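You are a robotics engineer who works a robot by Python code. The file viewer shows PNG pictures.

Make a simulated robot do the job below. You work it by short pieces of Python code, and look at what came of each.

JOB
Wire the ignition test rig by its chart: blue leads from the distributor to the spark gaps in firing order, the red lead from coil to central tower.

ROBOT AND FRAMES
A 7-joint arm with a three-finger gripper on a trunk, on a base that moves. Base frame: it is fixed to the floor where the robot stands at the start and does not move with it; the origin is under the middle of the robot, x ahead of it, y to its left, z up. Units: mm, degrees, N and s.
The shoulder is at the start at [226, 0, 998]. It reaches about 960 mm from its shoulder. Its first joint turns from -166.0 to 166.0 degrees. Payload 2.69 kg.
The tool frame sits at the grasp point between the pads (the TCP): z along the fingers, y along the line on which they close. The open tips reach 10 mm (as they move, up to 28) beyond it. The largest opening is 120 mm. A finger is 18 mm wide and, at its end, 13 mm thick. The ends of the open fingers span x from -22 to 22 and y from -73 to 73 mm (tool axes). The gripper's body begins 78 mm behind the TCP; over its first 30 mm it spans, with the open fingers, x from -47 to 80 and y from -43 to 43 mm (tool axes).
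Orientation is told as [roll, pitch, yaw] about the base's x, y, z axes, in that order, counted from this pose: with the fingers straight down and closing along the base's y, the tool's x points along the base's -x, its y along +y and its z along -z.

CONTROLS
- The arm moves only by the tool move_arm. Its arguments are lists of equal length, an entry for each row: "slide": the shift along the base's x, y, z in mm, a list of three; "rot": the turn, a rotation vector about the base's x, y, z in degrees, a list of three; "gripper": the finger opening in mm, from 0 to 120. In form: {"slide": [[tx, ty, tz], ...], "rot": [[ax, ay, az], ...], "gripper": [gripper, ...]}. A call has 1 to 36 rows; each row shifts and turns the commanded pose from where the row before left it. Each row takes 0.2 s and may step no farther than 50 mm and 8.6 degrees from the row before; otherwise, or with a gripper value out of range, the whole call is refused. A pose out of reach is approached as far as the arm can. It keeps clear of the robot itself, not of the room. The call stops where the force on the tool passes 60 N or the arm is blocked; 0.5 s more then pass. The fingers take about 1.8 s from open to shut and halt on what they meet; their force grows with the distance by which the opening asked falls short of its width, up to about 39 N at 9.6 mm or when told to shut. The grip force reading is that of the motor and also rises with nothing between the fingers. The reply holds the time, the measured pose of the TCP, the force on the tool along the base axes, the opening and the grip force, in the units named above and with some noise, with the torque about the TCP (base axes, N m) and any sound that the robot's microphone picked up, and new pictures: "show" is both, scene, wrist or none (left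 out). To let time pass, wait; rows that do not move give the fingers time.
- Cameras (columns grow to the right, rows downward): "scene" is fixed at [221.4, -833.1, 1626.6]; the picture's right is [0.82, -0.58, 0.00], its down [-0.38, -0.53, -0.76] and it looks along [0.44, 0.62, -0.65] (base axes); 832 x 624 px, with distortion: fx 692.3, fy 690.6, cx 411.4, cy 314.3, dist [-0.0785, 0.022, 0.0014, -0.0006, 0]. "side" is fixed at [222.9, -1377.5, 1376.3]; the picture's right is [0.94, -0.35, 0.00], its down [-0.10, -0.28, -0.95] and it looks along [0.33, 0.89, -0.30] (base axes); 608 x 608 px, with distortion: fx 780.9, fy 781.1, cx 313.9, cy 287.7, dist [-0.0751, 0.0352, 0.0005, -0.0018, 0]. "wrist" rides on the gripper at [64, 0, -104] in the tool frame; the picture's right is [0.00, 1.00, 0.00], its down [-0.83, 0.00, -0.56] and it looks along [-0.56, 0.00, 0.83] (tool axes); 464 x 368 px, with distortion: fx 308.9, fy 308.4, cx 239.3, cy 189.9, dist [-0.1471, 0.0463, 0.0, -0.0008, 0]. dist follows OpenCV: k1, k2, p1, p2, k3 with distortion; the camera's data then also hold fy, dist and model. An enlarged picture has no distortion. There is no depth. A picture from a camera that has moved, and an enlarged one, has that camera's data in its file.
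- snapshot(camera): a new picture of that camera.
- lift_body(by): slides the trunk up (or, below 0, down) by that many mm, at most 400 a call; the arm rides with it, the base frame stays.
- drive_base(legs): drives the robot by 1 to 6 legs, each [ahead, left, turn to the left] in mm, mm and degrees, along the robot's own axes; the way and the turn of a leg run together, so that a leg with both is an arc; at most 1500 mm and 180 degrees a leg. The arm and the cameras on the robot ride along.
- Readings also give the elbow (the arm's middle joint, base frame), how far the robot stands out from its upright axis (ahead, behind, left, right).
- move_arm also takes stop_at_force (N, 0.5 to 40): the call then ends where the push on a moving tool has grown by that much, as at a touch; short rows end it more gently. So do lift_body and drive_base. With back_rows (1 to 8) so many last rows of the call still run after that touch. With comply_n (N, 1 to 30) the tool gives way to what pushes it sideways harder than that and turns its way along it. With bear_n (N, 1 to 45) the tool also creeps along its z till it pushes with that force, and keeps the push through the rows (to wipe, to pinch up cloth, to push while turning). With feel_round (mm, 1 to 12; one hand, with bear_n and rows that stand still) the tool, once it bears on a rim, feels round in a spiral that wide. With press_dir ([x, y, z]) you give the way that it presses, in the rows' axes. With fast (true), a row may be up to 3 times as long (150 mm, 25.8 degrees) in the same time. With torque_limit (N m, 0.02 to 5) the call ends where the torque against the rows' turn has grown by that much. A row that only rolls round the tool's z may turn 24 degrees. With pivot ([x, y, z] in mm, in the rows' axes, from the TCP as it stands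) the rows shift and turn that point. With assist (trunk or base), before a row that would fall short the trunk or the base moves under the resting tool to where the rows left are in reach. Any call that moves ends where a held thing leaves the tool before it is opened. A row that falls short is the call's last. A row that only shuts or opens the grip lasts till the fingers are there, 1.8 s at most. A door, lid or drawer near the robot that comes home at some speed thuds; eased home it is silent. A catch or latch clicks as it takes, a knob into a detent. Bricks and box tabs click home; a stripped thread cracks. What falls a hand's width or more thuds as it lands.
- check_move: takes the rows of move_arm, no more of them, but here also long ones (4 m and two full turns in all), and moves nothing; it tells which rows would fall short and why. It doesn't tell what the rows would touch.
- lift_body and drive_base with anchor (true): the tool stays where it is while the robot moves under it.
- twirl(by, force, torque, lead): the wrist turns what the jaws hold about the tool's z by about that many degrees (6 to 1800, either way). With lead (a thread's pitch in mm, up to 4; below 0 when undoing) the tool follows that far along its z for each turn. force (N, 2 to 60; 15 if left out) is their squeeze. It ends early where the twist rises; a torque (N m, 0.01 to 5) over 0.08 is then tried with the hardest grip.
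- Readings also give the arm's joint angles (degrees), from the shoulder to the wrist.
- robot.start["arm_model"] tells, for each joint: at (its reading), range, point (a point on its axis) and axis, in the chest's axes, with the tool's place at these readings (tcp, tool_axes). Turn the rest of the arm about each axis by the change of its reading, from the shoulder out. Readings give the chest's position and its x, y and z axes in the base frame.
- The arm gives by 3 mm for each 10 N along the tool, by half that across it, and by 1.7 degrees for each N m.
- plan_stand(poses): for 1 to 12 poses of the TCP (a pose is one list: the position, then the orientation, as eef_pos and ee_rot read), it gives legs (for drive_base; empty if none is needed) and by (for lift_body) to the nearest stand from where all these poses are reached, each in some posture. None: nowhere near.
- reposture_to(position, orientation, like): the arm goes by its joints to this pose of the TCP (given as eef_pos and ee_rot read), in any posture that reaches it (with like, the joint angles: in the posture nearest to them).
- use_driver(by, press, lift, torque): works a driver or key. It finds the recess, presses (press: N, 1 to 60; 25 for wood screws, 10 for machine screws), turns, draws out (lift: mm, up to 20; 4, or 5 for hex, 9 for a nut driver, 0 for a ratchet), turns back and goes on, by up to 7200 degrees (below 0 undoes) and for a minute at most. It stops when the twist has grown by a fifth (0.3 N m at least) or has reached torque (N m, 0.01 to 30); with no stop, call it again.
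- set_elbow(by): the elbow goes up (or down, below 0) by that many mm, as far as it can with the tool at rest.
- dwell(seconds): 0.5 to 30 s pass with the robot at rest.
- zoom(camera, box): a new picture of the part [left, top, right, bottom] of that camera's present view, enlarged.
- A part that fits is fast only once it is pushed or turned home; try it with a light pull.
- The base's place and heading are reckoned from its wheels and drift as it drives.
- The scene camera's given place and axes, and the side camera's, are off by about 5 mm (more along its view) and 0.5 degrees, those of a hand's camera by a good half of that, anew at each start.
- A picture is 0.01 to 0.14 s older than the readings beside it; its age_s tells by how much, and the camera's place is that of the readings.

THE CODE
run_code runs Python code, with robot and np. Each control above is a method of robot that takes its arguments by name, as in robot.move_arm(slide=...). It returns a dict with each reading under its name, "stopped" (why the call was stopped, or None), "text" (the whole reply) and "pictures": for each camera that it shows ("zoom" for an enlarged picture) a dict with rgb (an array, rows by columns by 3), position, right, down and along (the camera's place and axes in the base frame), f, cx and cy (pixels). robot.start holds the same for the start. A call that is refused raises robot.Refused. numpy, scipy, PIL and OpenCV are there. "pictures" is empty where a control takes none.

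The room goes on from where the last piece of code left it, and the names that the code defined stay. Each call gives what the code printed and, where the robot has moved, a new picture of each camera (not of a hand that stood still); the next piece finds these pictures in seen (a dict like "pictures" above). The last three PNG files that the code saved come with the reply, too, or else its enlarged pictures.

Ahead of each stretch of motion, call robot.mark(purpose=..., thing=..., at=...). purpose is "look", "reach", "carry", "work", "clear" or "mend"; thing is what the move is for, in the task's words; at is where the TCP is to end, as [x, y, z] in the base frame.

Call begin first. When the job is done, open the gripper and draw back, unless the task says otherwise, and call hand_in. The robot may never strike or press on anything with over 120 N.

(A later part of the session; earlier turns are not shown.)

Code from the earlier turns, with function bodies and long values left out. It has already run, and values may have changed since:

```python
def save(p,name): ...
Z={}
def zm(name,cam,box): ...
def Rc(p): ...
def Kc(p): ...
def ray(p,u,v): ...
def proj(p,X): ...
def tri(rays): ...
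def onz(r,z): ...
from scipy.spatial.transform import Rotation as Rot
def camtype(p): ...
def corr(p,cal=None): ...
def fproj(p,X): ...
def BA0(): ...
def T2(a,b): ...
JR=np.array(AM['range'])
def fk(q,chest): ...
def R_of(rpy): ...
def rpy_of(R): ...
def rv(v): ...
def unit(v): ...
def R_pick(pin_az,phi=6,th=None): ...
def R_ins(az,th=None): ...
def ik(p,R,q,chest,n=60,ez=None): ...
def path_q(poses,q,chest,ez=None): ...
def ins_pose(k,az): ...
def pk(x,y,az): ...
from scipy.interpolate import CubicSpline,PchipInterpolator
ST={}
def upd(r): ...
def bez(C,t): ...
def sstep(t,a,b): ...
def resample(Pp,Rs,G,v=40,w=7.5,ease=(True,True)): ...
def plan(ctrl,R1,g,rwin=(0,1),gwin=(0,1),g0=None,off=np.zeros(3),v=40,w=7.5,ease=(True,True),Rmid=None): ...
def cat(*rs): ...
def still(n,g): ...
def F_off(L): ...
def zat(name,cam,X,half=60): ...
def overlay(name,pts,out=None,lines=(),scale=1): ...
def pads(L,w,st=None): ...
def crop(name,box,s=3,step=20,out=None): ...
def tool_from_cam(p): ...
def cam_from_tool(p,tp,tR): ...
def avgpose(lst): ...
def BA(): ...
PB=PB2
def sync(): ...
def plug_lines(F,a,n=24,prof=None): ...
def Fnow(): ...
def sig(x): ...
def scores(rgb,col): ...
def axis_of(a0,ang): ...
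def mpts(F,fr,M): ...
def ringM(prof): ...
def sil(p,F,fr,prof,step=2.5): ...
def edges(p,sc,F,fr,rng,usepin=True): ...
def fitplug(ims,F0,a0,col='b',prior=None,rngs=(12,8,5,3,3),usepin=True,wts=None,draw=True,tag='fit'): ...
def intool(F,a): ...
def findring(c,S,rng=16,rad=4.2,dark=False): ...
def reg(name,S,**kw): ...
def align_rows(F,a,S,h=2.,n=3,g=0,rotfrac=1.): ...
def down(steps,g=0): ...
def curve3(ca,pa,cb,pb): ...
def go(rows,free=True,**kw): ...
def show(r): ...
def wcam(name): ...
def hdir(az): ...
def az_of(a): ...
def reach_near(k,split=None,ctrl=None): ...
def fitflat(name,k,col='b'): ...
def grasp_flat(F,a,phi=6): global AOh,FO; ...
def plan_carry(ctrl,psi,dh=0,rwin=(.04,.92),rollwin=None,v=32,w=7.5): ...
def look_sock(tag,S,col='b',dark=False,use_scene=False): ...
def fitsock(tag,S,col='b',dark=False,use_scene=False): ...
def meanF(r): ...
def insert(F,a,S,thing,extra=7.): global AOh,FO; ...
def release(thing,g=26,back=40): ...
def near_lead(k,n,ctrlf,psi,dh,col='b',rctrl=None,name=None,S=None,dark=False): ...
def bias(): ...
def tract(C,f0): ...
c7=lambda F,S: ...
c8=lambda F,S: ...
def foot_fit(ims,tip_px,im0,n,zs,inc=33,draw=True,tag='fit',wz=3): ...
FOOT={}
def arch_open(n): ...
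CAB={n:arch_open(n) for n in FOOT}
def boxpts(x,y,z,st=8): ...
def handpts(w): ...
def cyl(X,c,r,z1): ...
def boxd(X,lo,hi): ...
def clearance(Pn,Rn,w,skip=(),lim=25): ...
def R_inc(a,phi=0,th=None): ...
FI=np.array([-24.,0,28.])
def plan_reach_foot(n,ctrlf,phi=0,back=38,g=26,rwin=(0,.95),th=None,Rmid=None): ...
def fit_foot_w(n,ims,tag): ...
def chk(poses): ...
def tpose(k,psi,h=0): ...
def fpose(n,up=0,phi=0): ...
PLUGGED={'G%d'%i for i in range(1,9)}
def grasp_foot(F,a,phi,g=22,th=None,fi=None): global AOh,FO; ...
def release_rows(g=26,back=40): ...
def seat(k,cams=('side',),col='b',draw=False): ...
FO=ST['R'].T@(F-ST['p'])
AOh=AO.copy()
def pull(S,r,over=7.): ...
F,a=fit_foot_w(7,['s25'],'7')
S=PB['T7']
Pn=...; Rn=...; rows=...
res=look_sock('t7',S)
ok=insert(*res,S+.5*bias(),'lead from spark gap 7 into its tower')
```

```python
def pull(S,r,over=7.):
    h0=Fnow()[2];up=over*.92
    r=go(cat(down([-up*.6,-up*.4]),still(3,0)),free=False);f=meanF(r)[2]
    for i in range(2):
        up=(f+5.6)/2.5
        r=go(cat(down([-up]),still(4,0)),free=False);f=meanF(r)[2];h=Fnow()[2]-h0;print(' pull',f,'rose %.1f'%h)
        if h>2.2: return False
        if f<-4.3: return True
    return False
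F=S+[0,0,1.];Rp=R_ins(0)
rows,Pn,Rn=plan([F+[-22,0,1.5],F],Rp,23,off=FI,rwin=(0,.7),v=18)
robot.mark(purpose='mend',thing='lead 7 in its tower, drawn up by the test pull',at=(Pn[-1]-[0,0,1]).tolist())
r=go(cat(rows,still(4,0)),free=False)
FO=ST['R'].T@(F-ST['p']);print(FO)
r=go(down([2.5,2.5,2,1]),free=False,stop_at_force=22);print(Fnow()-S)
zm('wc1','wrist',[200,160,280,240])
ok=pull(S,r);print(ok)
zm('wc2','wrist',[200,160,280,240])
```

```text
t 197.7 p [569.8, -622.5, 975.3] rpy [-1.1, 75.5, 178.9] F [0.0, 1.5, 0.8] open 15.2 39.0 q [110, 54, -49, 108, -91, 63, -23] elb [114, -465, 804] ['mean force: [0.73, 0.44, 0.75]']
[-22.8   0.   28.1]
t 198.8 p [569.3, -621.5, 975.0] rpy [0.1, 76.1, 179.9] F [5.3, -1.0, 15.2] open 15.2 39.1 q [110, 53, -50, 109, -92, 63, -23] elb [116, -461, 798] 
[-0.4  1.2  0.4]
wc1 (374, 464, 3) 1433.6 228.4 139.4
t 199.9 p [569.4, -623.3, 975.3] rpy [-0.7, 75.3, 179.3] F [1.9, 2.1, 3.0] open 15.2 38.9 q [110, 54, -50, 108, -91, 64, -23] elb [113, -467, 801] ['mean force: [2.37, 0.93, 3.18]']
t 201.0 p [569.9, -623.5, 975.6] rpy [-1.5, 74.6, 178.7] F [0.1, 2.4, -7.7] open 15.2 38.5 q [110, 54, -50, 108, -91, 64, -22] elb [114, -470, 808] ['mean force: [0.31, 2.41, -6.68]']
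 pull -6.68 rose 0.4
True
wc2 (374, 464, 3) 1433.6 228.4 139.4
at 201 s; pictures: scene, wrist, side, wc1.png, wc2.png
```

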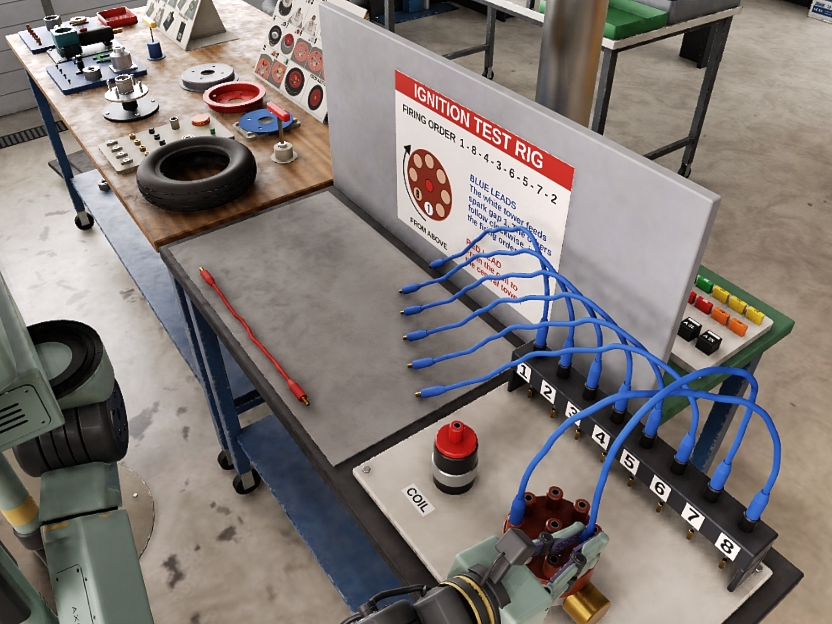

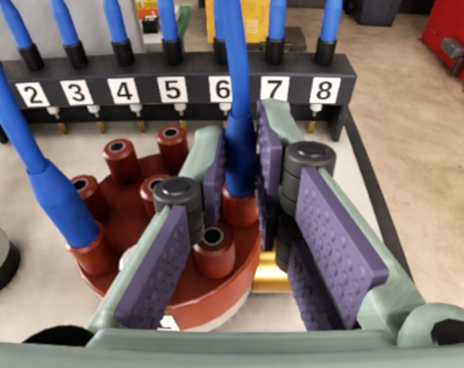

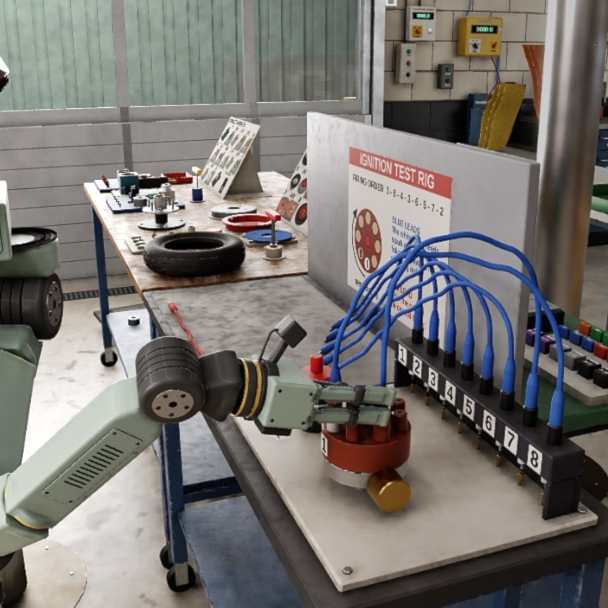

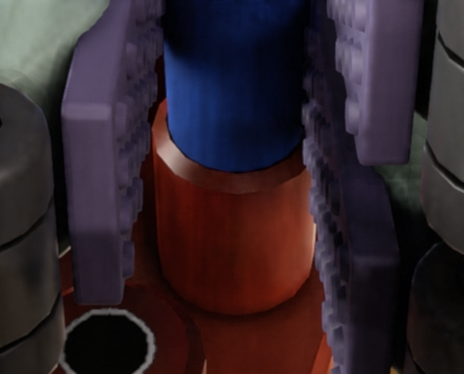

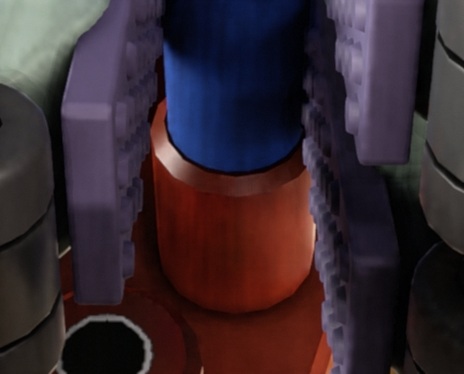

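```python
def release_rows(g=26,back=40):
    z=ST['R'][:,2];d=-unit([z[0],z[1],0])*back+np.array([0,0,back*.2]);dz=float(np.clip(ST['r']['force'][2]/2.4,-5.5,0))
    fr=[.3,.7] if back<=55 else [.2,.4,.4]
    return dict(slide=[[0,0,dz],[0,0,0],[0,0,0]]+[(d*u).tolist() for u in fr],rot=[[0,0,0]]*(3+len(fr)),gripper=[0]+[g]*(2+len(fr)))
release('lead 7 in its tower',g=24,back=75);print(seat('T7'))
curve3('s24',[(316,505),(332,410),(370,320),(430,245),(500,190),(570,152),(630,143),(690,155),(704,185),(685,250),(655,325)],'d24',[(165,470),(172,370),(180,270),(205,200),(255,145),(310,122),(370,119),(420,135),(480,160),(515,205),(528,280),(524,380),(518,440)])
robot.mark(purpose='reach',thing='free plug of the lead from spark gap 5',at=(ST['p']+[0,150,0]).tolist())
r=upd(robot.drive_base(legs=[[0,150,0]]));sync();show(r)
zm('wb','wrist',[0,0,464,368]);wcam('wb')
zat('s26','scene',[690,-170,850],half=55);zat('d26','side',[690,-170,850],half=50)
save(Z['wb'],'wb.png')
```

```text
t 202.9 p [495.1, -623.1, 989.5] rpy [-0.3, 75.1, 179.7] F [1.0, 0.1, 0.2] open 23.2 0.1 q [118, 53, -47, 112, -84, 70, -25] elb [72, -446, 801] 
T7 boot above socket -0.1 lean [-1.8 -4.3] {'n': [296], 'med': 0.49}
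-0.1050723454694662
(316, 505) [[592.0, -624.0, 999.0]]
(332, 410) [[599.0, -614.0, 1051.0]]
(370, 320) [[604.0, -615.0, 1109.0]]
(430, 245) [[624.0, -619.0, 1145.0]]
(500, 190) [[652.0, -625.0, 1163.0]]
(570, 152) [[689.0, -629.0, 1166.0], [857.0, -557.0, 1003.0]]
(630, 143) [[723.0, -635.0, 1155.0], [822.0, -597.0, 1064.0]]
(690, 155) [[754.0, -648.0, 1140.0], [773.0, -641.0, 1123.0]]
(704, 185) [[729.0, -666.0, 1153.0], [770.0, -652.0, 1116.0]]
(685, 250) [[667.0, -690.0, 1180.0], [780.0, -654.0, 1068.0]]
(655, 325) [[622.0, -706.0, 1187.0], [781.0, -656.0, 1016.0]]
t 205.8 p [494.0, -469.6, 991.3] rpy [-0.4, 75.1, 179.8] F [-0.3, -0.4, -0.7] open 23.2 0.1 q [116, 52, -44, 112, -86, 72, -25] elb [83, -294, 793] 
wb (374, 464, 3) 275.2 239.0 192.9
at 206 s; pictures: scene, wrist, side, s26.png, d26.png, wb.png
```

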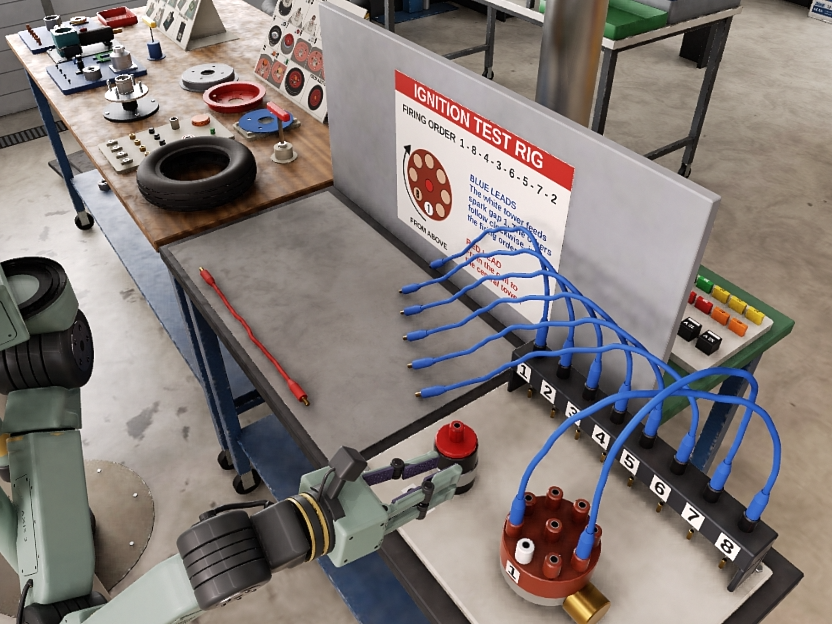

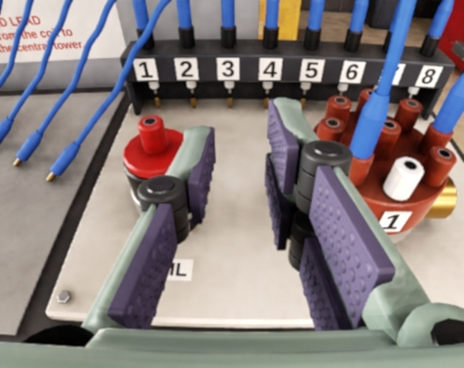

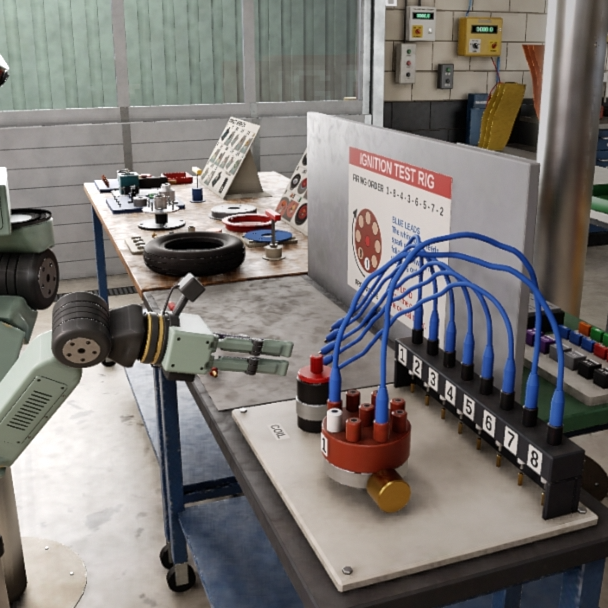

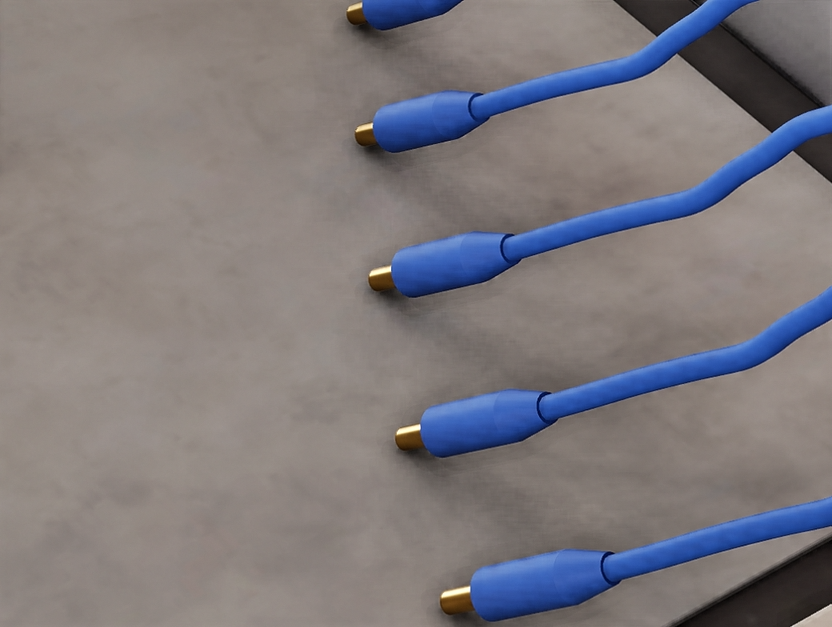

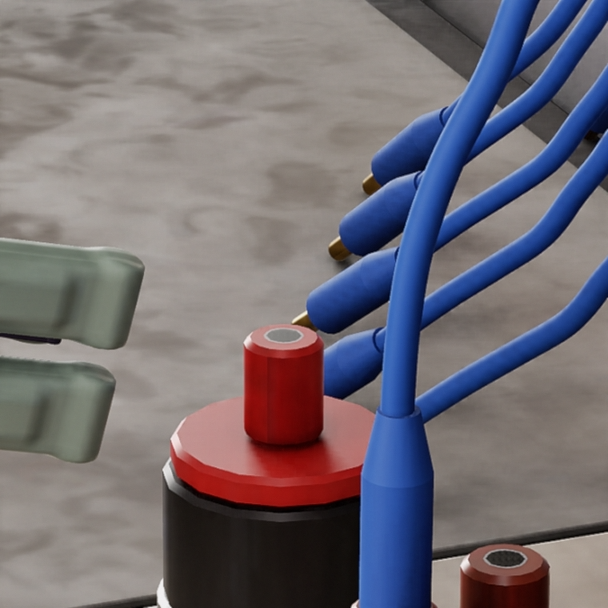

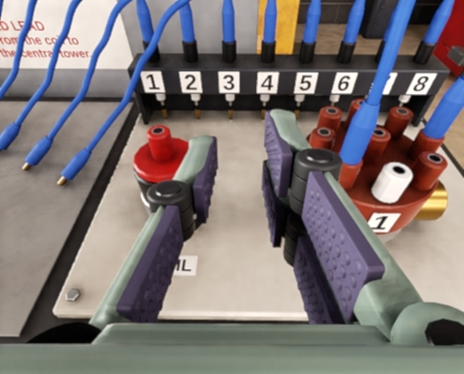

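```python
CAB[7]=PchipInterpolator(np.arange(12),np.array([[592,-623,985],[593,-622,1005],[599,-614,1051],[604,-615,1109],[624,-619,1145],[652,-625,1163],[689,-629,1166],[723,-635,1155],[754,-648,1140],[770,-652,1116],[780,-654,1068],[781,-655,985]],float))(np.linspace(0,11,80))
zm('wb1','wrist',[100,80,220,190]);wcam('wb1');zm('wb2','wrist',[320,80,464,200]);wcam('wb2');zm('wb3','wrist',[0,110,110,200]);wcam('wb3')
Ob=[]
for im,k in[('wb1','CO'),('wb2','T1'),('wb2','T2'),('wb2','T5'),('wb2','T3')]:
    c=corr(Z[im]);uv,sh,sc=findring(c,PB[k],rng=22,dark=(k=='T1'));print(k,uv,sh,round(sc),onz(ray(c,*uv),PB[k][2])-PB[k])
for n in(6,5):
    F0,a0=FOOT[n];F,a,info=fitplug(['wb3'],F0,a0,prior=lambda F,a:np.r_[(F-F0)/[5,5,.05],(a-a0)*57.3/.3],rngs=(14,8,5,3),draw=False);print(n,F-F0,info)
```

```text
wb1 (374, 464, 3) 999.1 499.2 373.4
wb2 (374, 464, 3) 867.6 -229.2 341.1
wb3 (374, 464, 3) 1109.0 939.7 324.3
CO [204.  145.9] [-5.2 -0. ] 92 [-0.   1.1  0. ]
T1 [273.5 266.8] [4.1 2.1] 150 [-0.7 -0.7  0. ]
T2 [387.7 230.8] [7.3 3. ] 104 [-1.  -1.2  0. ]
T5 [285.4  83.1] [5.8 0.3] 85 [-0.1 -1.6  0. ]
T3 [63.3 81.4] [ 2.3 -0.7] 90 [ 0.4 -0.7  0. ]
6 [ 0.1  0.9 -0. ] {'n': [114], 'med': 0.36}
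5 [ 0.4  0.9 -0. ] {'n': [101], 'med': 0.31}
at 206 s; pictures: wb1.png, wb2.png, wb3.png
```

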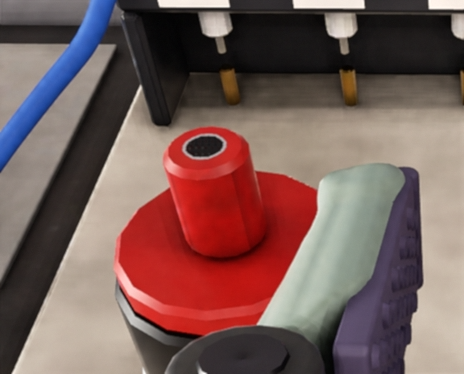

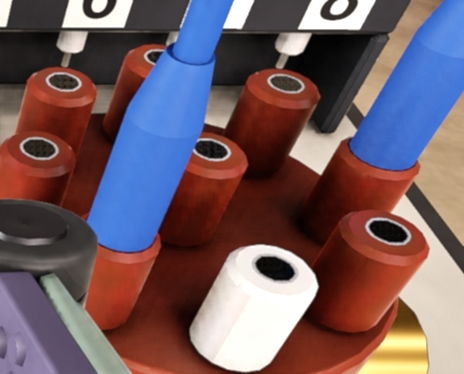

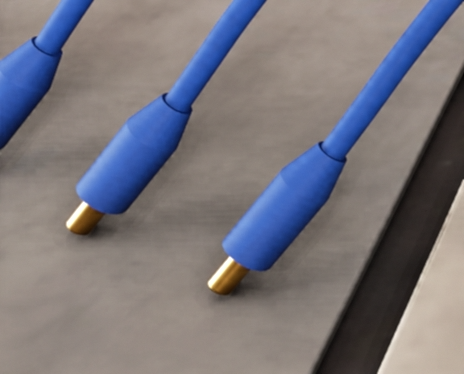

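```python
del CAB['7'] if False else None
```

```text
Traceback (most recent call last):
  File "code69", line 2
    del CAB['7'] if False else None
        ^^^^^^^^^^^^^^^^^^^^^^^^^^^
SyntaxError: cannot delete conditional expression
at 206 s; pictures: none, as the robot has not moved
```

```python
def do_reach(n,ctrlf,phi,ims,minc=6,**kw):
    rows,Pn,Rn=plan_reach_foot(n,ctrlf,phi=phi,g=24,**kw)
    b=clearance(Pn[2:],Rn[2:],24,skip=(n,),lim=minc)
    if b or 'every row' not in robot.check_move(**rows)['text']: print('not moved');return None
    robot.mark(purpose='reach',thing='free plug of the lead from spark gap %d'%n,at=(FOOT[n][0]-Rn[-1].as_matrix()@FI).tolist());r=go(rows)
    F,a=fit_foot_w(n,ims,str(n));FOOT[n]=(F,a)
    Rp=R_inc(a,phi);clearance(np.array([F-Rp@FI]*2),Rot.from_matrix([Rp]*2),22,skip=(n,));return F,a
res=do_reach(5,lambda F0,h,u:[F0+[20,110,40],[590,-210,1010],h+u*80,h],6,['s26'])
```

```text
15 every row is in reach tool z [ 24.2 -33.  -91.2]
near: {'lead4': (16.3, 'tips', 15.0)}
near: {}
t 209.2 p [667.7, -195.8, 904.6] rpy [-5.1, 23.6, 113.2] F [0.0, -0.3, -1.0] open 23.2 0.0 q [73, 102, -79, 115, -98, 98, 107] elb [331, -342, 1080] 
wf5 (374, 464, 3) 694.1 230.0 328.0
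foot 5 F [ 675.5 -197.5  834.5] diff [-0.6  1.3 -0.9] pin az 112.8 incl 37.8 {'n': [175, 100], 'med': 0.2}
near: {'table': (13.1, 'tips', 1.0), 'lead4': (12.8, 'tips', 0.0)}
at 209 s; pictures: scene, wrist, side, wf5.png, fit.png
```

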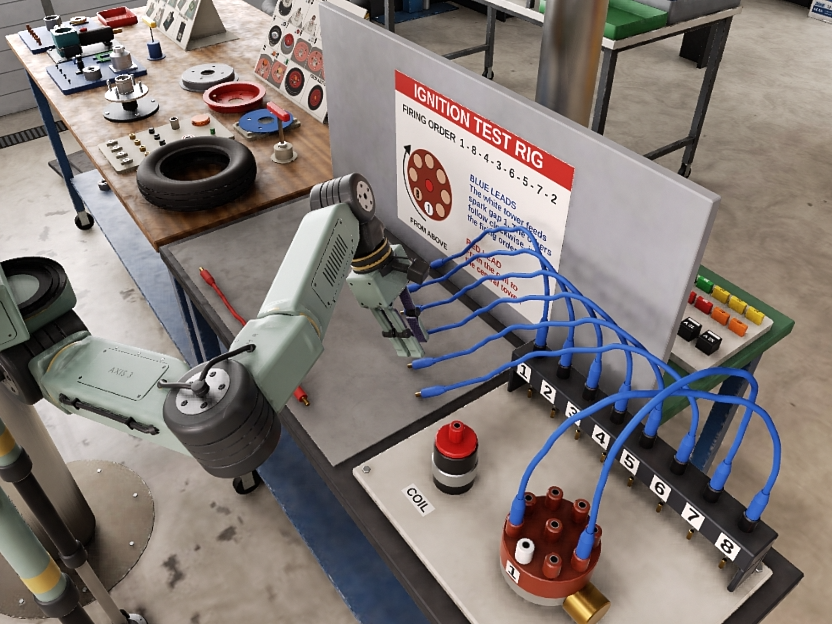

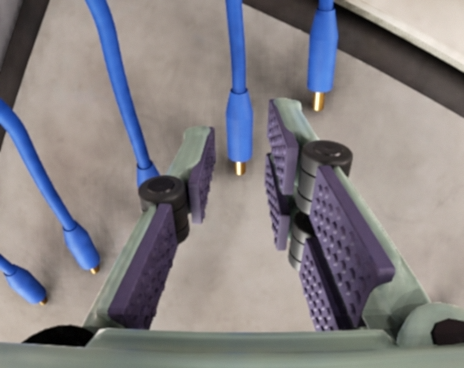

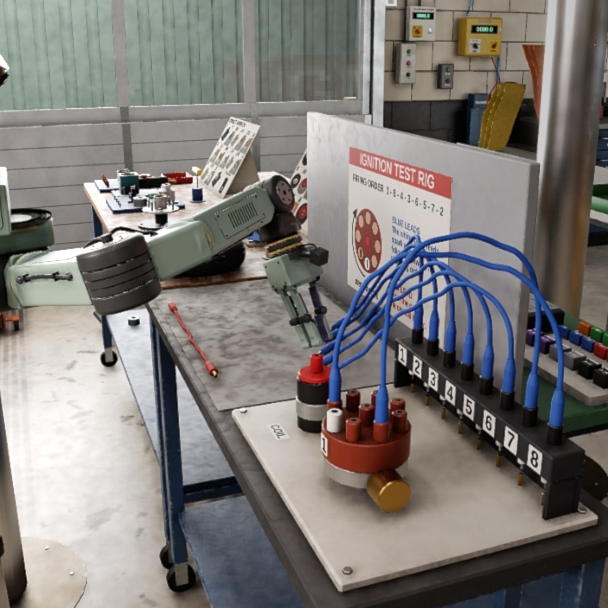

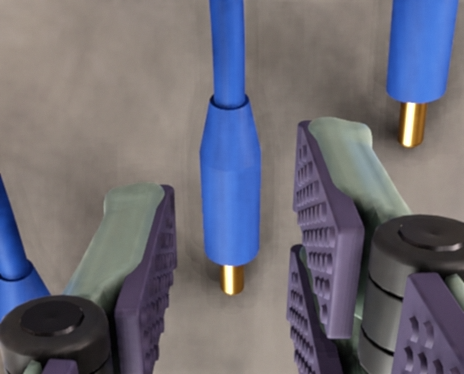

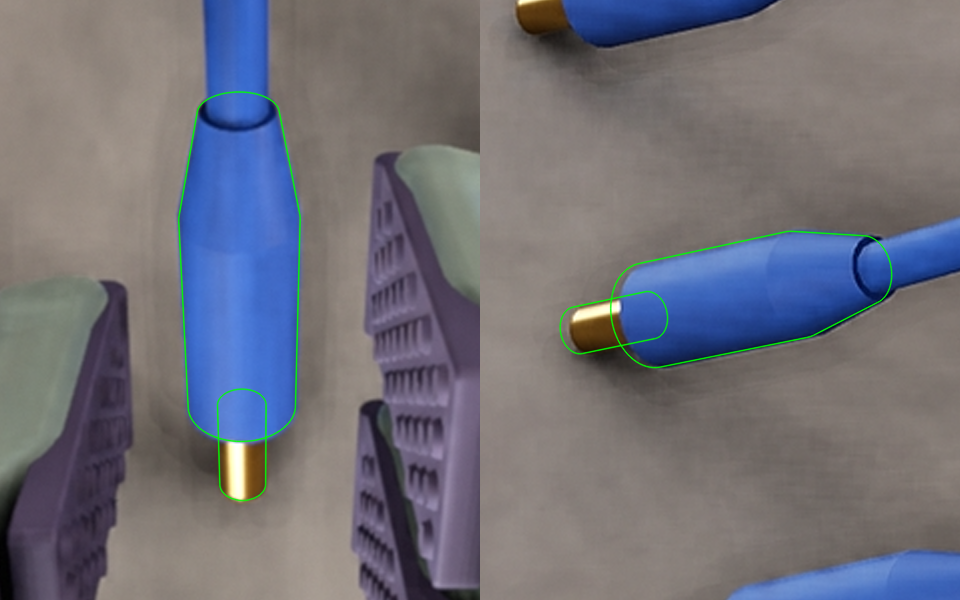

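```python
FS=np.array([-24,0,29.5])
r=grasp_foot(*res,6,fi=FS)
S=PB['T5']
rows,Pn,Rn=plan_carry([Fnow()+[-12,15,170],[640,-290,1110],[630,-460,1080],S+[8,55,55],S+[2,14,45],S+[0,0,27]],-97,0,rwin=(.05,.6),v=30)
print((Pn+Rn.apply(FO)).round(0)[::2]);clearance(Pn,Rn,15,skip=(5,))
Re=Rn[-1].as_matrix();clearance(np.array([Pn[-1],Pn[-1]-[0,0,27]]),Rot.from_matrix([Re]*2),21,skip=(5,'T5'))
```

```text
t 212.2 p [676.9, -209.7, 869.8] rpy [-5.1, 23.1, 114.6] F [0.0, -0.7, 0.1] open 15.4 38.7 q [74, 99, -82, 114, -102, 94, 104] elb [325, -347, 1058] ['mean force: [-0.1, 0.1, -0.24]']
in hand (array([-24. ,  -0.3,  29.3]), 'tilt 14.8 side 0.2')
21 roll -36 would fall short: row 10, 11, 12 (row 10: the arm would meet the robot's body; short by 7.0 mm and 2.0 degrees; another posture of the arm reaches the last pose; with assist the robot looks for a place from which the rows are in reach)
[[ 676. -197.  834.]
 [ 673. -196.  866.]
 [ 667. -205.  924.]
 [ 660. -231.  979.]
 [ 651. -278. 1022.]
 [ 644. -341. 1046.]
 [ 637. -406. 1049.]
 [ 633. -469. 1039.]
 [ 629. -526. 1020.]
 [ 625. -580.  993.]
 [ 623. -608.  975.]]
near: {'table': (14.5, 'tips', 0.0), 'lead4': (14.1, 'tips', 2.0), 'lead7': (3.8, 'tips', 21.0), 'lead8': (21.3, 'links', 20.5), 'T7': (11.2, 'tips', 21.0)}
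near: {'T7': (3.6, 'tips', 1.0), 'lead7': (1.9, 'tips', 0.0), 'lead8': (21.4, 'links', 0.0), 'T6': (13.7, 'tips', 1.0), 'TC': (7.6, 'tips', 1.0), 'T3': (13.4, 'links', 1.0), 'T4': (15.8, 'links', 1.0)}
at 212 s; pictures: scene, wrist, side
```

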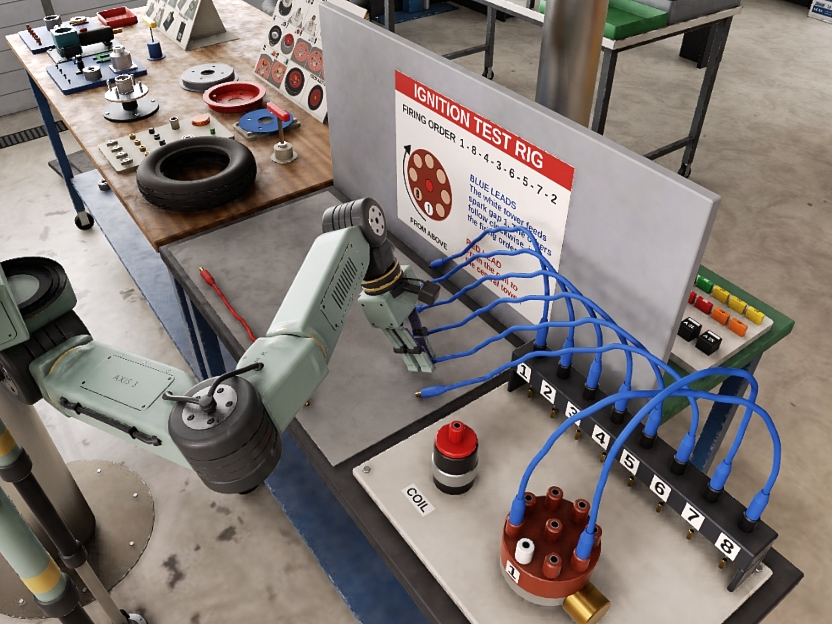

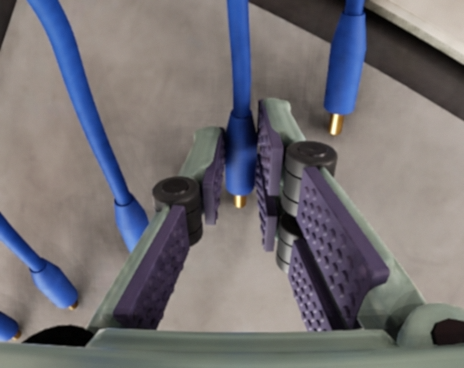

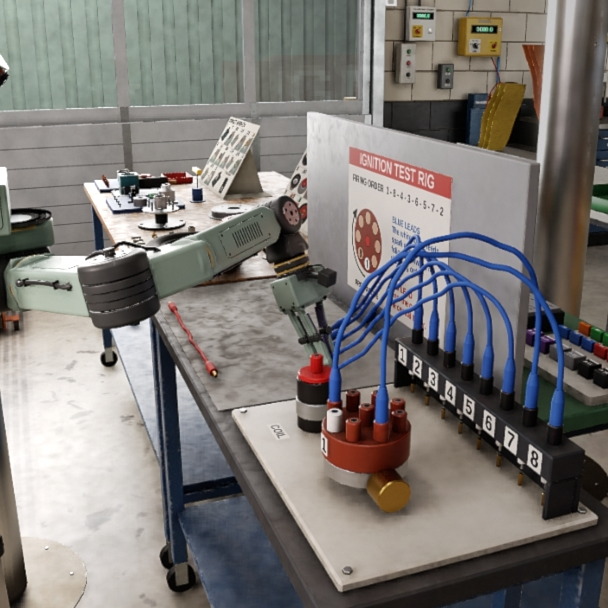

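```python
DATA=np.array([[38,104,-87,77,-93,99,-51],[42,107,-90,87,-88,97,-44],[47,109,-89,98,-85,97,-38],[51,110,-87,105,-84,97,-35],[56,111,-85,114,-82,97,-31],[60,112,-82,121,-80,96,-28],[68,112,-76,135,-76,96,-20],
[85,69,-66,126,-136,57,36],[88,68,-61,104,-83,50,-21],[89,70,-59,96,-85,50,-22],[87,70,-56,87,-80,54,-32],[86,71,-54,79,-78,54,-36],[83,73,-50,69,-77,58,-43],[82,78,-52,56,-70,58,-50],[108,96,-73,114,-73,81,11],[119,56,-54,123,-91,62,-11],[77,107,-77,128,-96,95,114],[109,58,-48,108,-90,64,-20],[73,102,-79,115,-98,98,107],[69,102,-70,107,-88,80,-17],[53,105,-74,86,-88,90,-33]],float)
CH=np.array([96.7,-170,998.5])
def jac(q,ch):
    pp,RR,pts,axs=fk(q,ch);return np.vstack([np.cross(axs,pp-pts).T/300,axs.T]),pts,axs
def nullv(q):
    J,pts,axs=jac(q,CH);n=np.linalg.svd(J)[2][-1];ez=(np.cross(axs[:3],pts[3]-pts[:3])[:,2]*n[:3]).sum();return n*np.sign(ez)
mid=JR.mean(1);hr=(JR[:,1]-JR[:,0])/2
np.set_printoptions(precision=2)
for q in DATA:
    n=nullv(q);x=(q-mid)/hr;print(q.astype(int),'n',n,'g2 %.2f g4 %.2f g8 %.2f'%tuple(((x**(p-1))/hr*n).sum()*100 for p in(2,4,8)))
np.set_printoptions(precision=1)
def simple(qa,qb):
    pa,Ra,_,_=fk(qa,CH);pb,Rb,_,_=fk(qb,CH);return path_q([(pb,Rb)],qa,CH)[0]
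for i,j in[(16,17),(14,15),(2,8),(8,2),(15,16)]: print(DATA[j],simple(DATA[i],DATA[j])[0].round(0))
```

```text
[ 38 104 -87  77 -93  99 -51] n [ 0.02  0.44 -0.55 -0.    0.56 -0.44  0.02] g2 0.06 g4 -0.00 g8 -0.04
[ 42 107 -90  87 -88  97 -44] n [-0.    0.49 -0.51 -0.    0.51 -0.49 -0.02] g2 0.11 g4 0.06 g8 0.01
[ 47 109 -89  98 -85  97 -38] n [ 0.01  0.54 -0.46 -0.    0.46 -0.53 -0.05] g2 0.14 g4 0.09 g8 0.03
[ 51 110 -87 105 -84  97 -35] n [ 0.03  0.56 -0.42 -0.    0.43 -0.56 -0.06] g2 0.14 g4 0.10 g8 0.05
[ 56 111 -85 114 -82  97 -31] n [ 0.06  0.6  -0.37 -0.    0.38 -0.59 -0.08] g2 0.16 g4 0.12 g8 0.07
[ 60 112 -82 121 -80  96 -28] n [ 0.09  0.62 -0.32 -0.    0.34 -0.62 -0.11] g2 0.17 g4 0.14 g8 0.10
[ 68 112 -76 135 -76  96 -20] n [ 0.17  0.65 -0.21 -0.    0.26 -0.65 -0.16] g2 0.18 g4 0.14 g8 0.11
[  85   69  -66  126 -136   57   36] n [ 0.27  0.56 -0.41  0.    0.03 -0.42  0.52] g2 0.32 g4 0.04 g8 -0.00
[ 88  68 -61 104 -83  50 -21] n [ 0.27  0.45 -0.5  -0.    0.45 -0.51 -0.08] g2 0.10 g4 0.01 g8 0.00
[ 89  70 -59  96 -85  50 -22] n [ 0.27  0.42 -0.53 -0.    0.48 -0.49 -0.06] g2 0.09 g4 0.01 g8 -0.00
[ 87  70 -56  87 -80  54 -32] n [ 0.27  0.37 -0.56 -0.    0.53 -0.44 -0.1 ] g2 0.07 g4 0.00 g8 -0.00
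[ 86  71 -54  79 -78  54 -36] n [ 0.26  0.33 -0.58 -0.    0.56 -0.4  -0.11] g2 0.07 g4 -0.00 g8 -0.00
[ 83  73 -50  69 -77  58 -43] n [ 0.25  0.28 -0.61 -0.    0.59 -0.36 -0.1 ] g2 0.04 g4 -0.01 g8 -0.00
[ 82  78 -52  56 -70  58 -50] n [ 0.19  0.24 -0.62 -0.    0.65 -0.29 -0.12] g2 0.07 g4 0.01 g8 0.00
[108  96 -73 114 -73  81  11] n [ 0.17  0.56 -0.37 -0.    0.41 -0.56 -0.17] g2 0.15 g4 0.08 g8 0.02
[119  56 -54 123 -91  62 -11] n [ 0.39  0.44 -0.52 -0.    0.29 -0.55  0.01] g2 0.08 g4 0.01 g8 0.02
[ 77 107 -77 128 -96  95 114] n [ 0.15  0.63 -0.27 -0.    0.32 -0.64  0.07] g2 0.13 g4 0.06 g8 0.02
[109  58 -48 108 -90  64 -20] n [ 0.39  0.37 -0.57 -0.    0.36 -0.5  -0.  ] g2 0.04 g4 -0.02 g8 0.00
[ 73 102 -79 115 -98  98 107] n [ 0.12  0.59 -0.36 -0.    0.39 -0.59  0.08] g2 0.09 g4 -0.03 g8 -0.07
[ 69 102 -70 107 -88  80 -17] n [ 0.2   0.54 -0.38 -0.    0.43 -0.58 -0.02] g2 0.13 g4 0.09 g8 0.05
[ 53 105 -74  86 -88  90 -33] n [ 0.14  0.47 -0.49 -0.    0.53 -0.49 -0.02] g2 0.09 g4 0.05 g8 0.03
[109.  58. -48. 108. -90.  64. -20.] [121.  75. -67. 108. -73.  44. -24.]
[119.  56. -54. 123. -91.  62. -11.] [126.  66. -64. 123. -84.  50. -12.]
[ 88.  68. -61. 104. -83.  50. -21.] [ 89.  70. -63. 104. -81.  48. -21.]
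[ 47. 109. -89.  98. -85.  97. -38.] [ 47. 108. -88.  98. -86.  98. -38.]
[ 77. 107. -77. 128. -96.  95. 114.] [  70.   86.  -67.  128. -109.  117.  109.]
at 212 s; pictures: none, as the robot has not moved
```

```python
WJ=np.array([1,1,1,1,1,1.5,1])
def relax(q,p,R,ch,pw,n=6,rate=2.5):
    for _ in range(n):
        J,_,_=jac(q,ch);nv=np.linalg.svd(J)[2][-1];c=lambda q:(WJ*((q-mid)/hr)**pw).sum()
        ss=np.linspace(-rate,rate,11);s=ss[np.argmin([c(q+s*nv) for s in ss])]
        q,e=ik(p,R,q+s*nv,ch,n=5)
    return q
for pw in(4,6):
    er=[]
    for q in DATA:
        p,R,pts,_=fk(q,CH);q2=relax(q,p,R,CH,pw,n=20);er.append(fk(q2,CH)[2][3,2]-pts[3,2])
    print(pw,np.round(er))
def chest(): return np.array(ST['r']['chest position'],float)
def simarm(Pn,Rn,pw=4,pr=True,q=None):
    ch=chest();q=ST['q'].copy() if q is None else q;out=[]
    for p,R in zip(Pn,Rn.as_matrix()):
        q,e=ik(p,R,q,ch,n=12);q=relax(q,p,R,ch,pw,n=3);pts=fk(q,ch)[2];el,wr=pts[3],pts[5]
        X=np.vstack([el+(wr-el)*np.linspace(0,1,15)[:,None],pts[1]+(el-pts[1])*np.linspace(0,1,10)[:,None]])
        d=min(boxd(X,[455,-780,700],[900,400,832]).min(),cyl(X,PB['CO'],31,945).min())-60
        out.append(np.r_[q,el,d])
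    out=np.array(out)
    if pr: print(out[::3].round(0).astype(int));print(out[-1].round(0).astype(int))
    return out
_=simarm(Pn,Rn)
```

```text
4 [ 24.  13.   9.   8.   7.   3.   4. -11.   6.   5.  11.  10.  14.   4.   3.  17.  18.  33.  40.  -0.  12.]
6 [ 24.  12.   7.   5.   3.  -2.  -2.   5.   5.   5.  10.   9.  14.   3.   3. -11.  12.  15.  35.  -8.   6.]
[[  74  104  -85  114  -99   90  105  324 -342 1086  165]
 [  75  110  -81  112  -92   92  103  314 -331 1129  207]
 [  75  119  -77  107  -90  100  100  308 -307 1179  249]
 [  75  125  -80  104 -100  107   99  302 -290 1208  249]
 [  75  124  -90  101 -118  110  103  305 -295 1199  234]
 [  75  119  -99   95 -132  108  106  308 -314 1168  156]
 [  78  112 -100   88 -141  100  102  297 -338 1125   91]
 [  79  109 -101   85 -144   97  101  294 -346 1108   64]]
[  79  109 -101   85 -144   97  101  294 -346 1108   64]
at 212 s; pictures: none, as the robot has not moved
```

```python
def plan_carry(ctrl,psi,dh=0,rwin=(.04,.92),rollwin=None,v=32,w=7.5,bump=0,bwin=(0,.9)):
    R0=ST['R'];a0=R0@AOh;up=np.array([0,0,1.]);R1=R_ins(psi);w_=np.cross(R1@AOh,up);R1=Rot.from_rotvec(w_).as_matrix()@R1
    ax=unit(np.cross(a0,up));e=np.arccos(a0@up);Rp=Rot.from_rotvec(ax*e).as_matrix()
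    rho=Rot.from_matrix(R1@(Rp@R0).T).as_rotvec()[2];dh=np.radians(dh)
    t=np.linspace(0,1,301);Q=bez([Fnow()]+list(ctrl),t)
    f=lambda a,b:.5*sstep(t,a,b)+.5*np.clip((t-a)/(b-a),0,1)
    u=f(*rwin)[:,None];u2=u if rollwin is None else f(*rollwin)[:,None]
    bb=np.radians(bump)*np.sin(np.pi*np.clip((t-bwin[0])/(bwin[1]-bwin[0]),0,1))[:,None]**2
    Rs=Rot.from_rotvec(u*up*dh)*Rot.from_rotvec(u*ax*e)*Rot.from_rotvec((u2*(rho-dh)+bb)*a0)*Rot.from_matrix(R0)
    rows,Pn,Rn=resample(Q-Rs.apply(FO),Rs,0*t,v,w)
    print(len(rows['slide']),'roll %.0f'%np.degrees(rho),robot.check_move(**rows)['text'] if len(rows['slide'])<=36 else '')
    return rows,Pn,Rn
rows,Pn,Rn=plan_carry([Fnow()+[-12,15,170],[640,-290,1100],[632,-470,1070],S+[10,55,55],S+[2,14,45],S+[0,0,27]],-96,0,rwin=(.05,.62),rollwin=(.35,.9),v=30)
print((Pn+Rn.apply(FO)).round(0)[::2]);clearance(Pn,Rn,15,skip=(5,));_=simarm(Pn,Rn)
```

```text
21 roll -35 every row is in reach
[[ 676. -197.  834.]
 [ 673. -196.  865.]
 [ 667. -205.  923.]
 [ 660. -232.  976.]
 [ 652. -278. 1017.]
 [ 645. -339. 1039.]
 [ 639. -404. 1044.]
 [ 634. -468. 1035.]
 [ 630. -526. 1017.]
 [ 626. -580.  993.]
 [ 623. -608.  975.]]
near: {'table': (14.5, 'tips', 0.0), 'lead4': (14.1, 'tips', 2.0), 'lead8': (20.3, 'links', 20.5), 'lead7': (3.7, 'tips', 21.0), 'T7': (10.9, 'tips', 21.0)}
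[[  74  104  -85  114  -99   90  105  324 -342 1086  165]
 [  75  110  -80  112  -92   91  103  313 -332 1128  206]
 [  79  116  -73  111  -93   96   98  286 -324 1163  249]
 [  87  116  -69  114 -104   97   91  245 -330 1169  249]
 [  92  113  -73  116 -125   96   89  219 -344 1147  233]
 [  90  109  -85  110 -145   98   94  231 -354 1120  150]
 [  82  110  -97   92 -144   98   99  277 -347 1117   88]
 [  80  108 -101   86 -144   96  101  289 -347 1106   63]]
[  80  108 -101   86 -144   96  101  289 -347 1106   63]
at 212 s; pictures: scene, wrist, side
```

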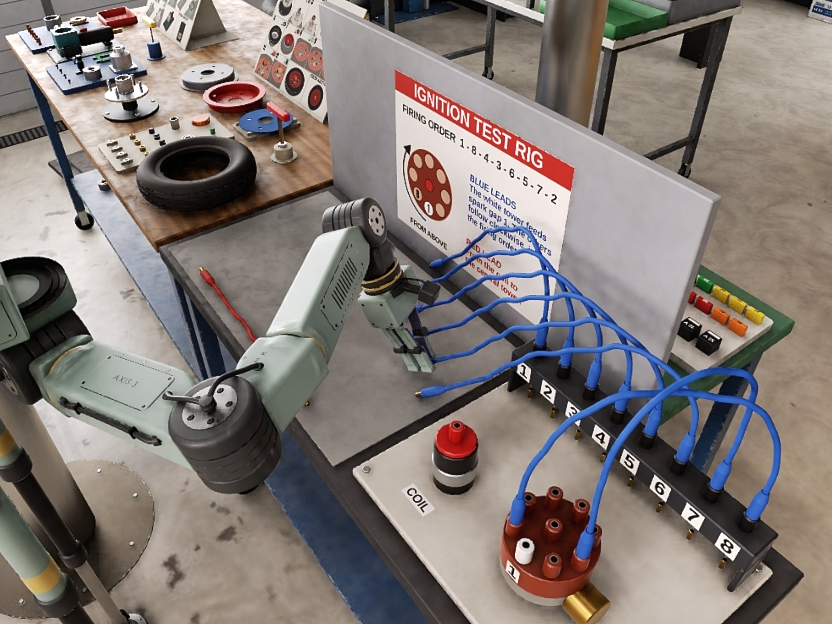

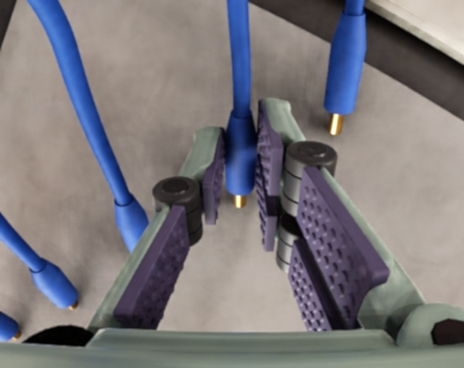

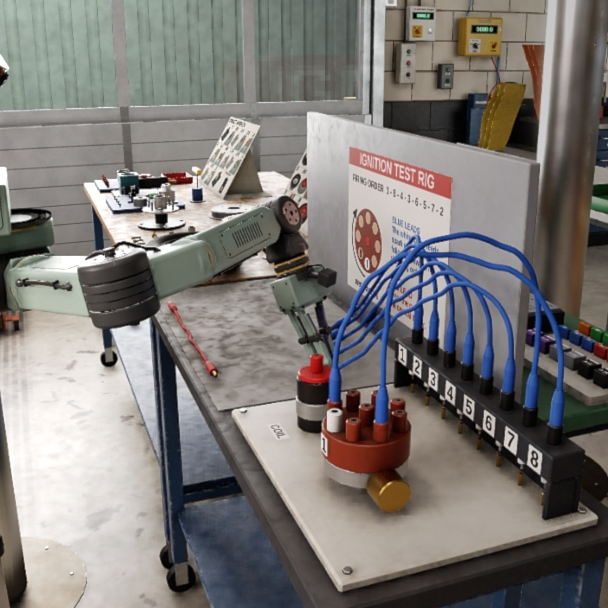

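```python
robot.mark(purpose='carry',thing='lead from spark gap 5 to its distributor tower',at=(Pn[-1]-[0,0,27]).tolist())
n=14
r=go({k:v[:n] for k,v in rows.items()});rest={k:v[n:] for k,v in rows.items()}
if r['elbow'][2]>1000 and not r['stopped']:
    r=go(rest)
    res=look_sock('t5',S,use_scene=True)
```

```text
t 215.5 p [628.4, -448.9, 1069.4] rpy [0.2, 71.7, 106.9] F [-0.2, 0.8, -0.3] open 15.4 39.1 q [91, 112, -81, 114, -138, 96, 93] elb [222, -349, 1135] 
t 217.5 p [622.7, -587.0, 1003.4] rpy [-1.5, 74.9, 82.6] F [0.1, 0.4, -0.9] open 15.4 38.6 q [80, 107, -98, 86, -147, 98, 99] elb [282, -350, 1092] 
wt5 (374, 464, 3) 706.9 230.1 222.4
wrist ring [235.  288.1] shift [ 1.6 -1.5  1. ] 63
wrist+grasp (array([-22.7,  -1.5,  30.5]), 'tilt 14.6 side 0.7') [ 0.7 -0.8 12.9] [-0.9 -0.3 57.3] {'n': [134], 'med': 0.4}
both (array([-23.6,  -2.2,  30.9]), 'tilt 14.9 side 0.4') tip-socket [ 1.3 -1.1 12. ] lean [-0.6 -0.  57.3] {'n': [136, 254, 118], 'med': 0.58}
at 217 s; pictures: scene, wrist, side, dt5.png, st5.png, fit.png
```

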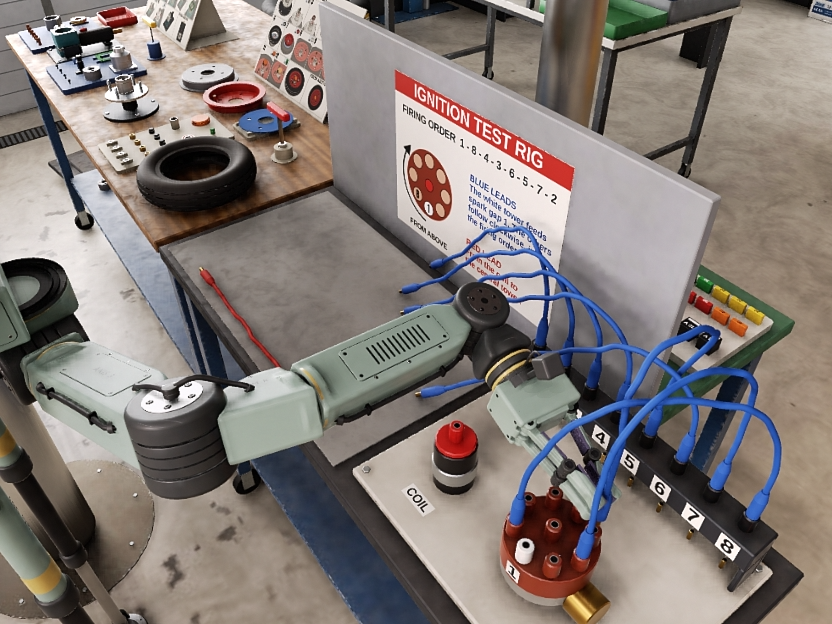

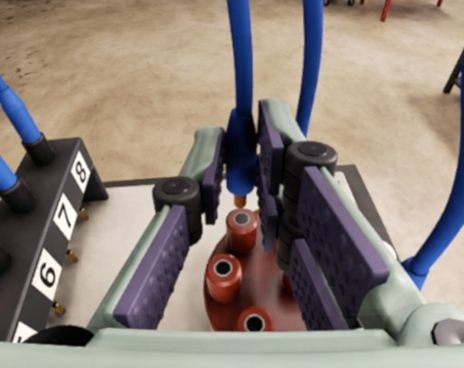

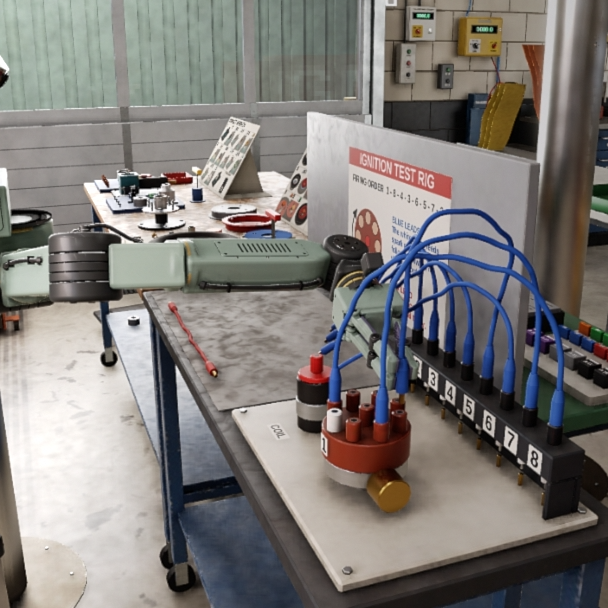

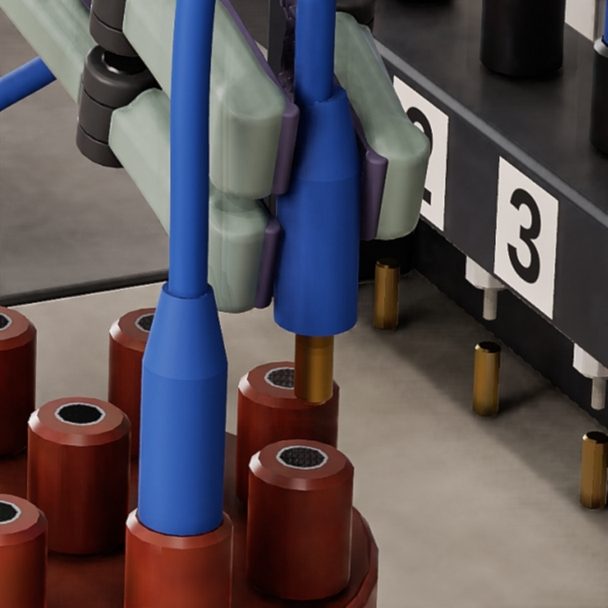

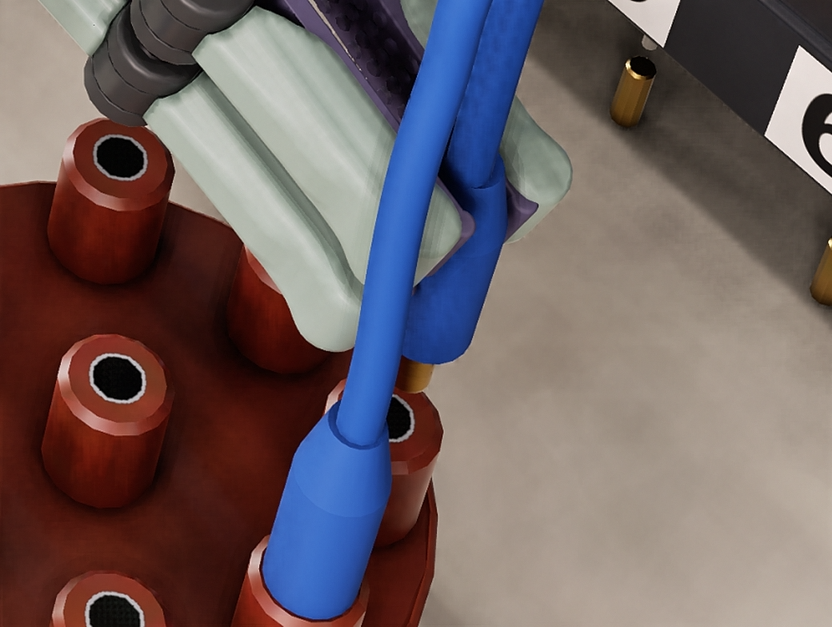

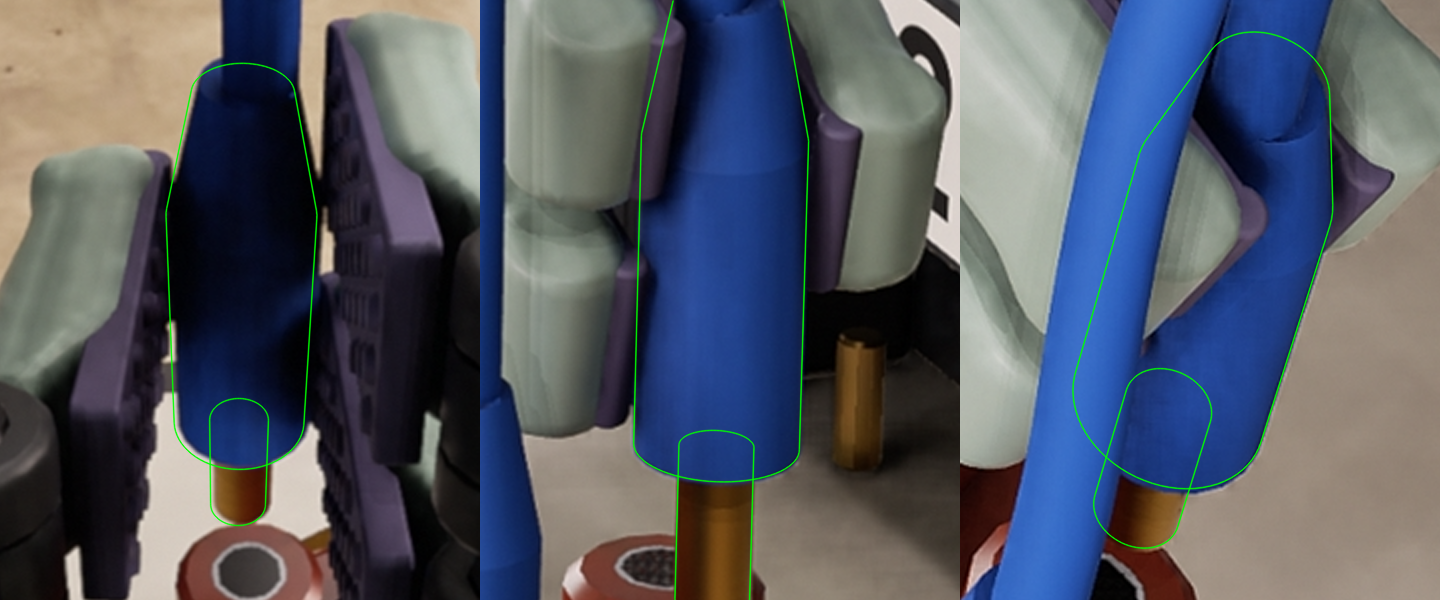

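```python
ok=insert(*res,S+.5*bias(),'lead from spark gap 5 into its tower');print(ok)
zm('wc2','wrist',[200,160,280,240])
if ok:
    release('lead 5 in its tower',g=21,back=55);PLUGGED.add('T5');seat('T5')
zat('s24','scene',[680,-580,1070],half=130);zat('d24','side',[680,-580,1070],half=130)
```

```text
t 218.9 p [623.1, -587.3, 989.9] rpy [0.7, 75.6, 84.8] F [0.7, -0.7, 6.5] open 15.4 38.7 q [80, 106, -99, 87, -148, 98, 100] elb [286, -353, 1085] 
 depth [-0.3 -1.3 14.1]
NOT IN
False
wc2 (374, 464, 3) 1433.6 228.4 139.4
at 220 s; pictures: scene, wrist, side, wc2.png, s24.png, d24.png
```

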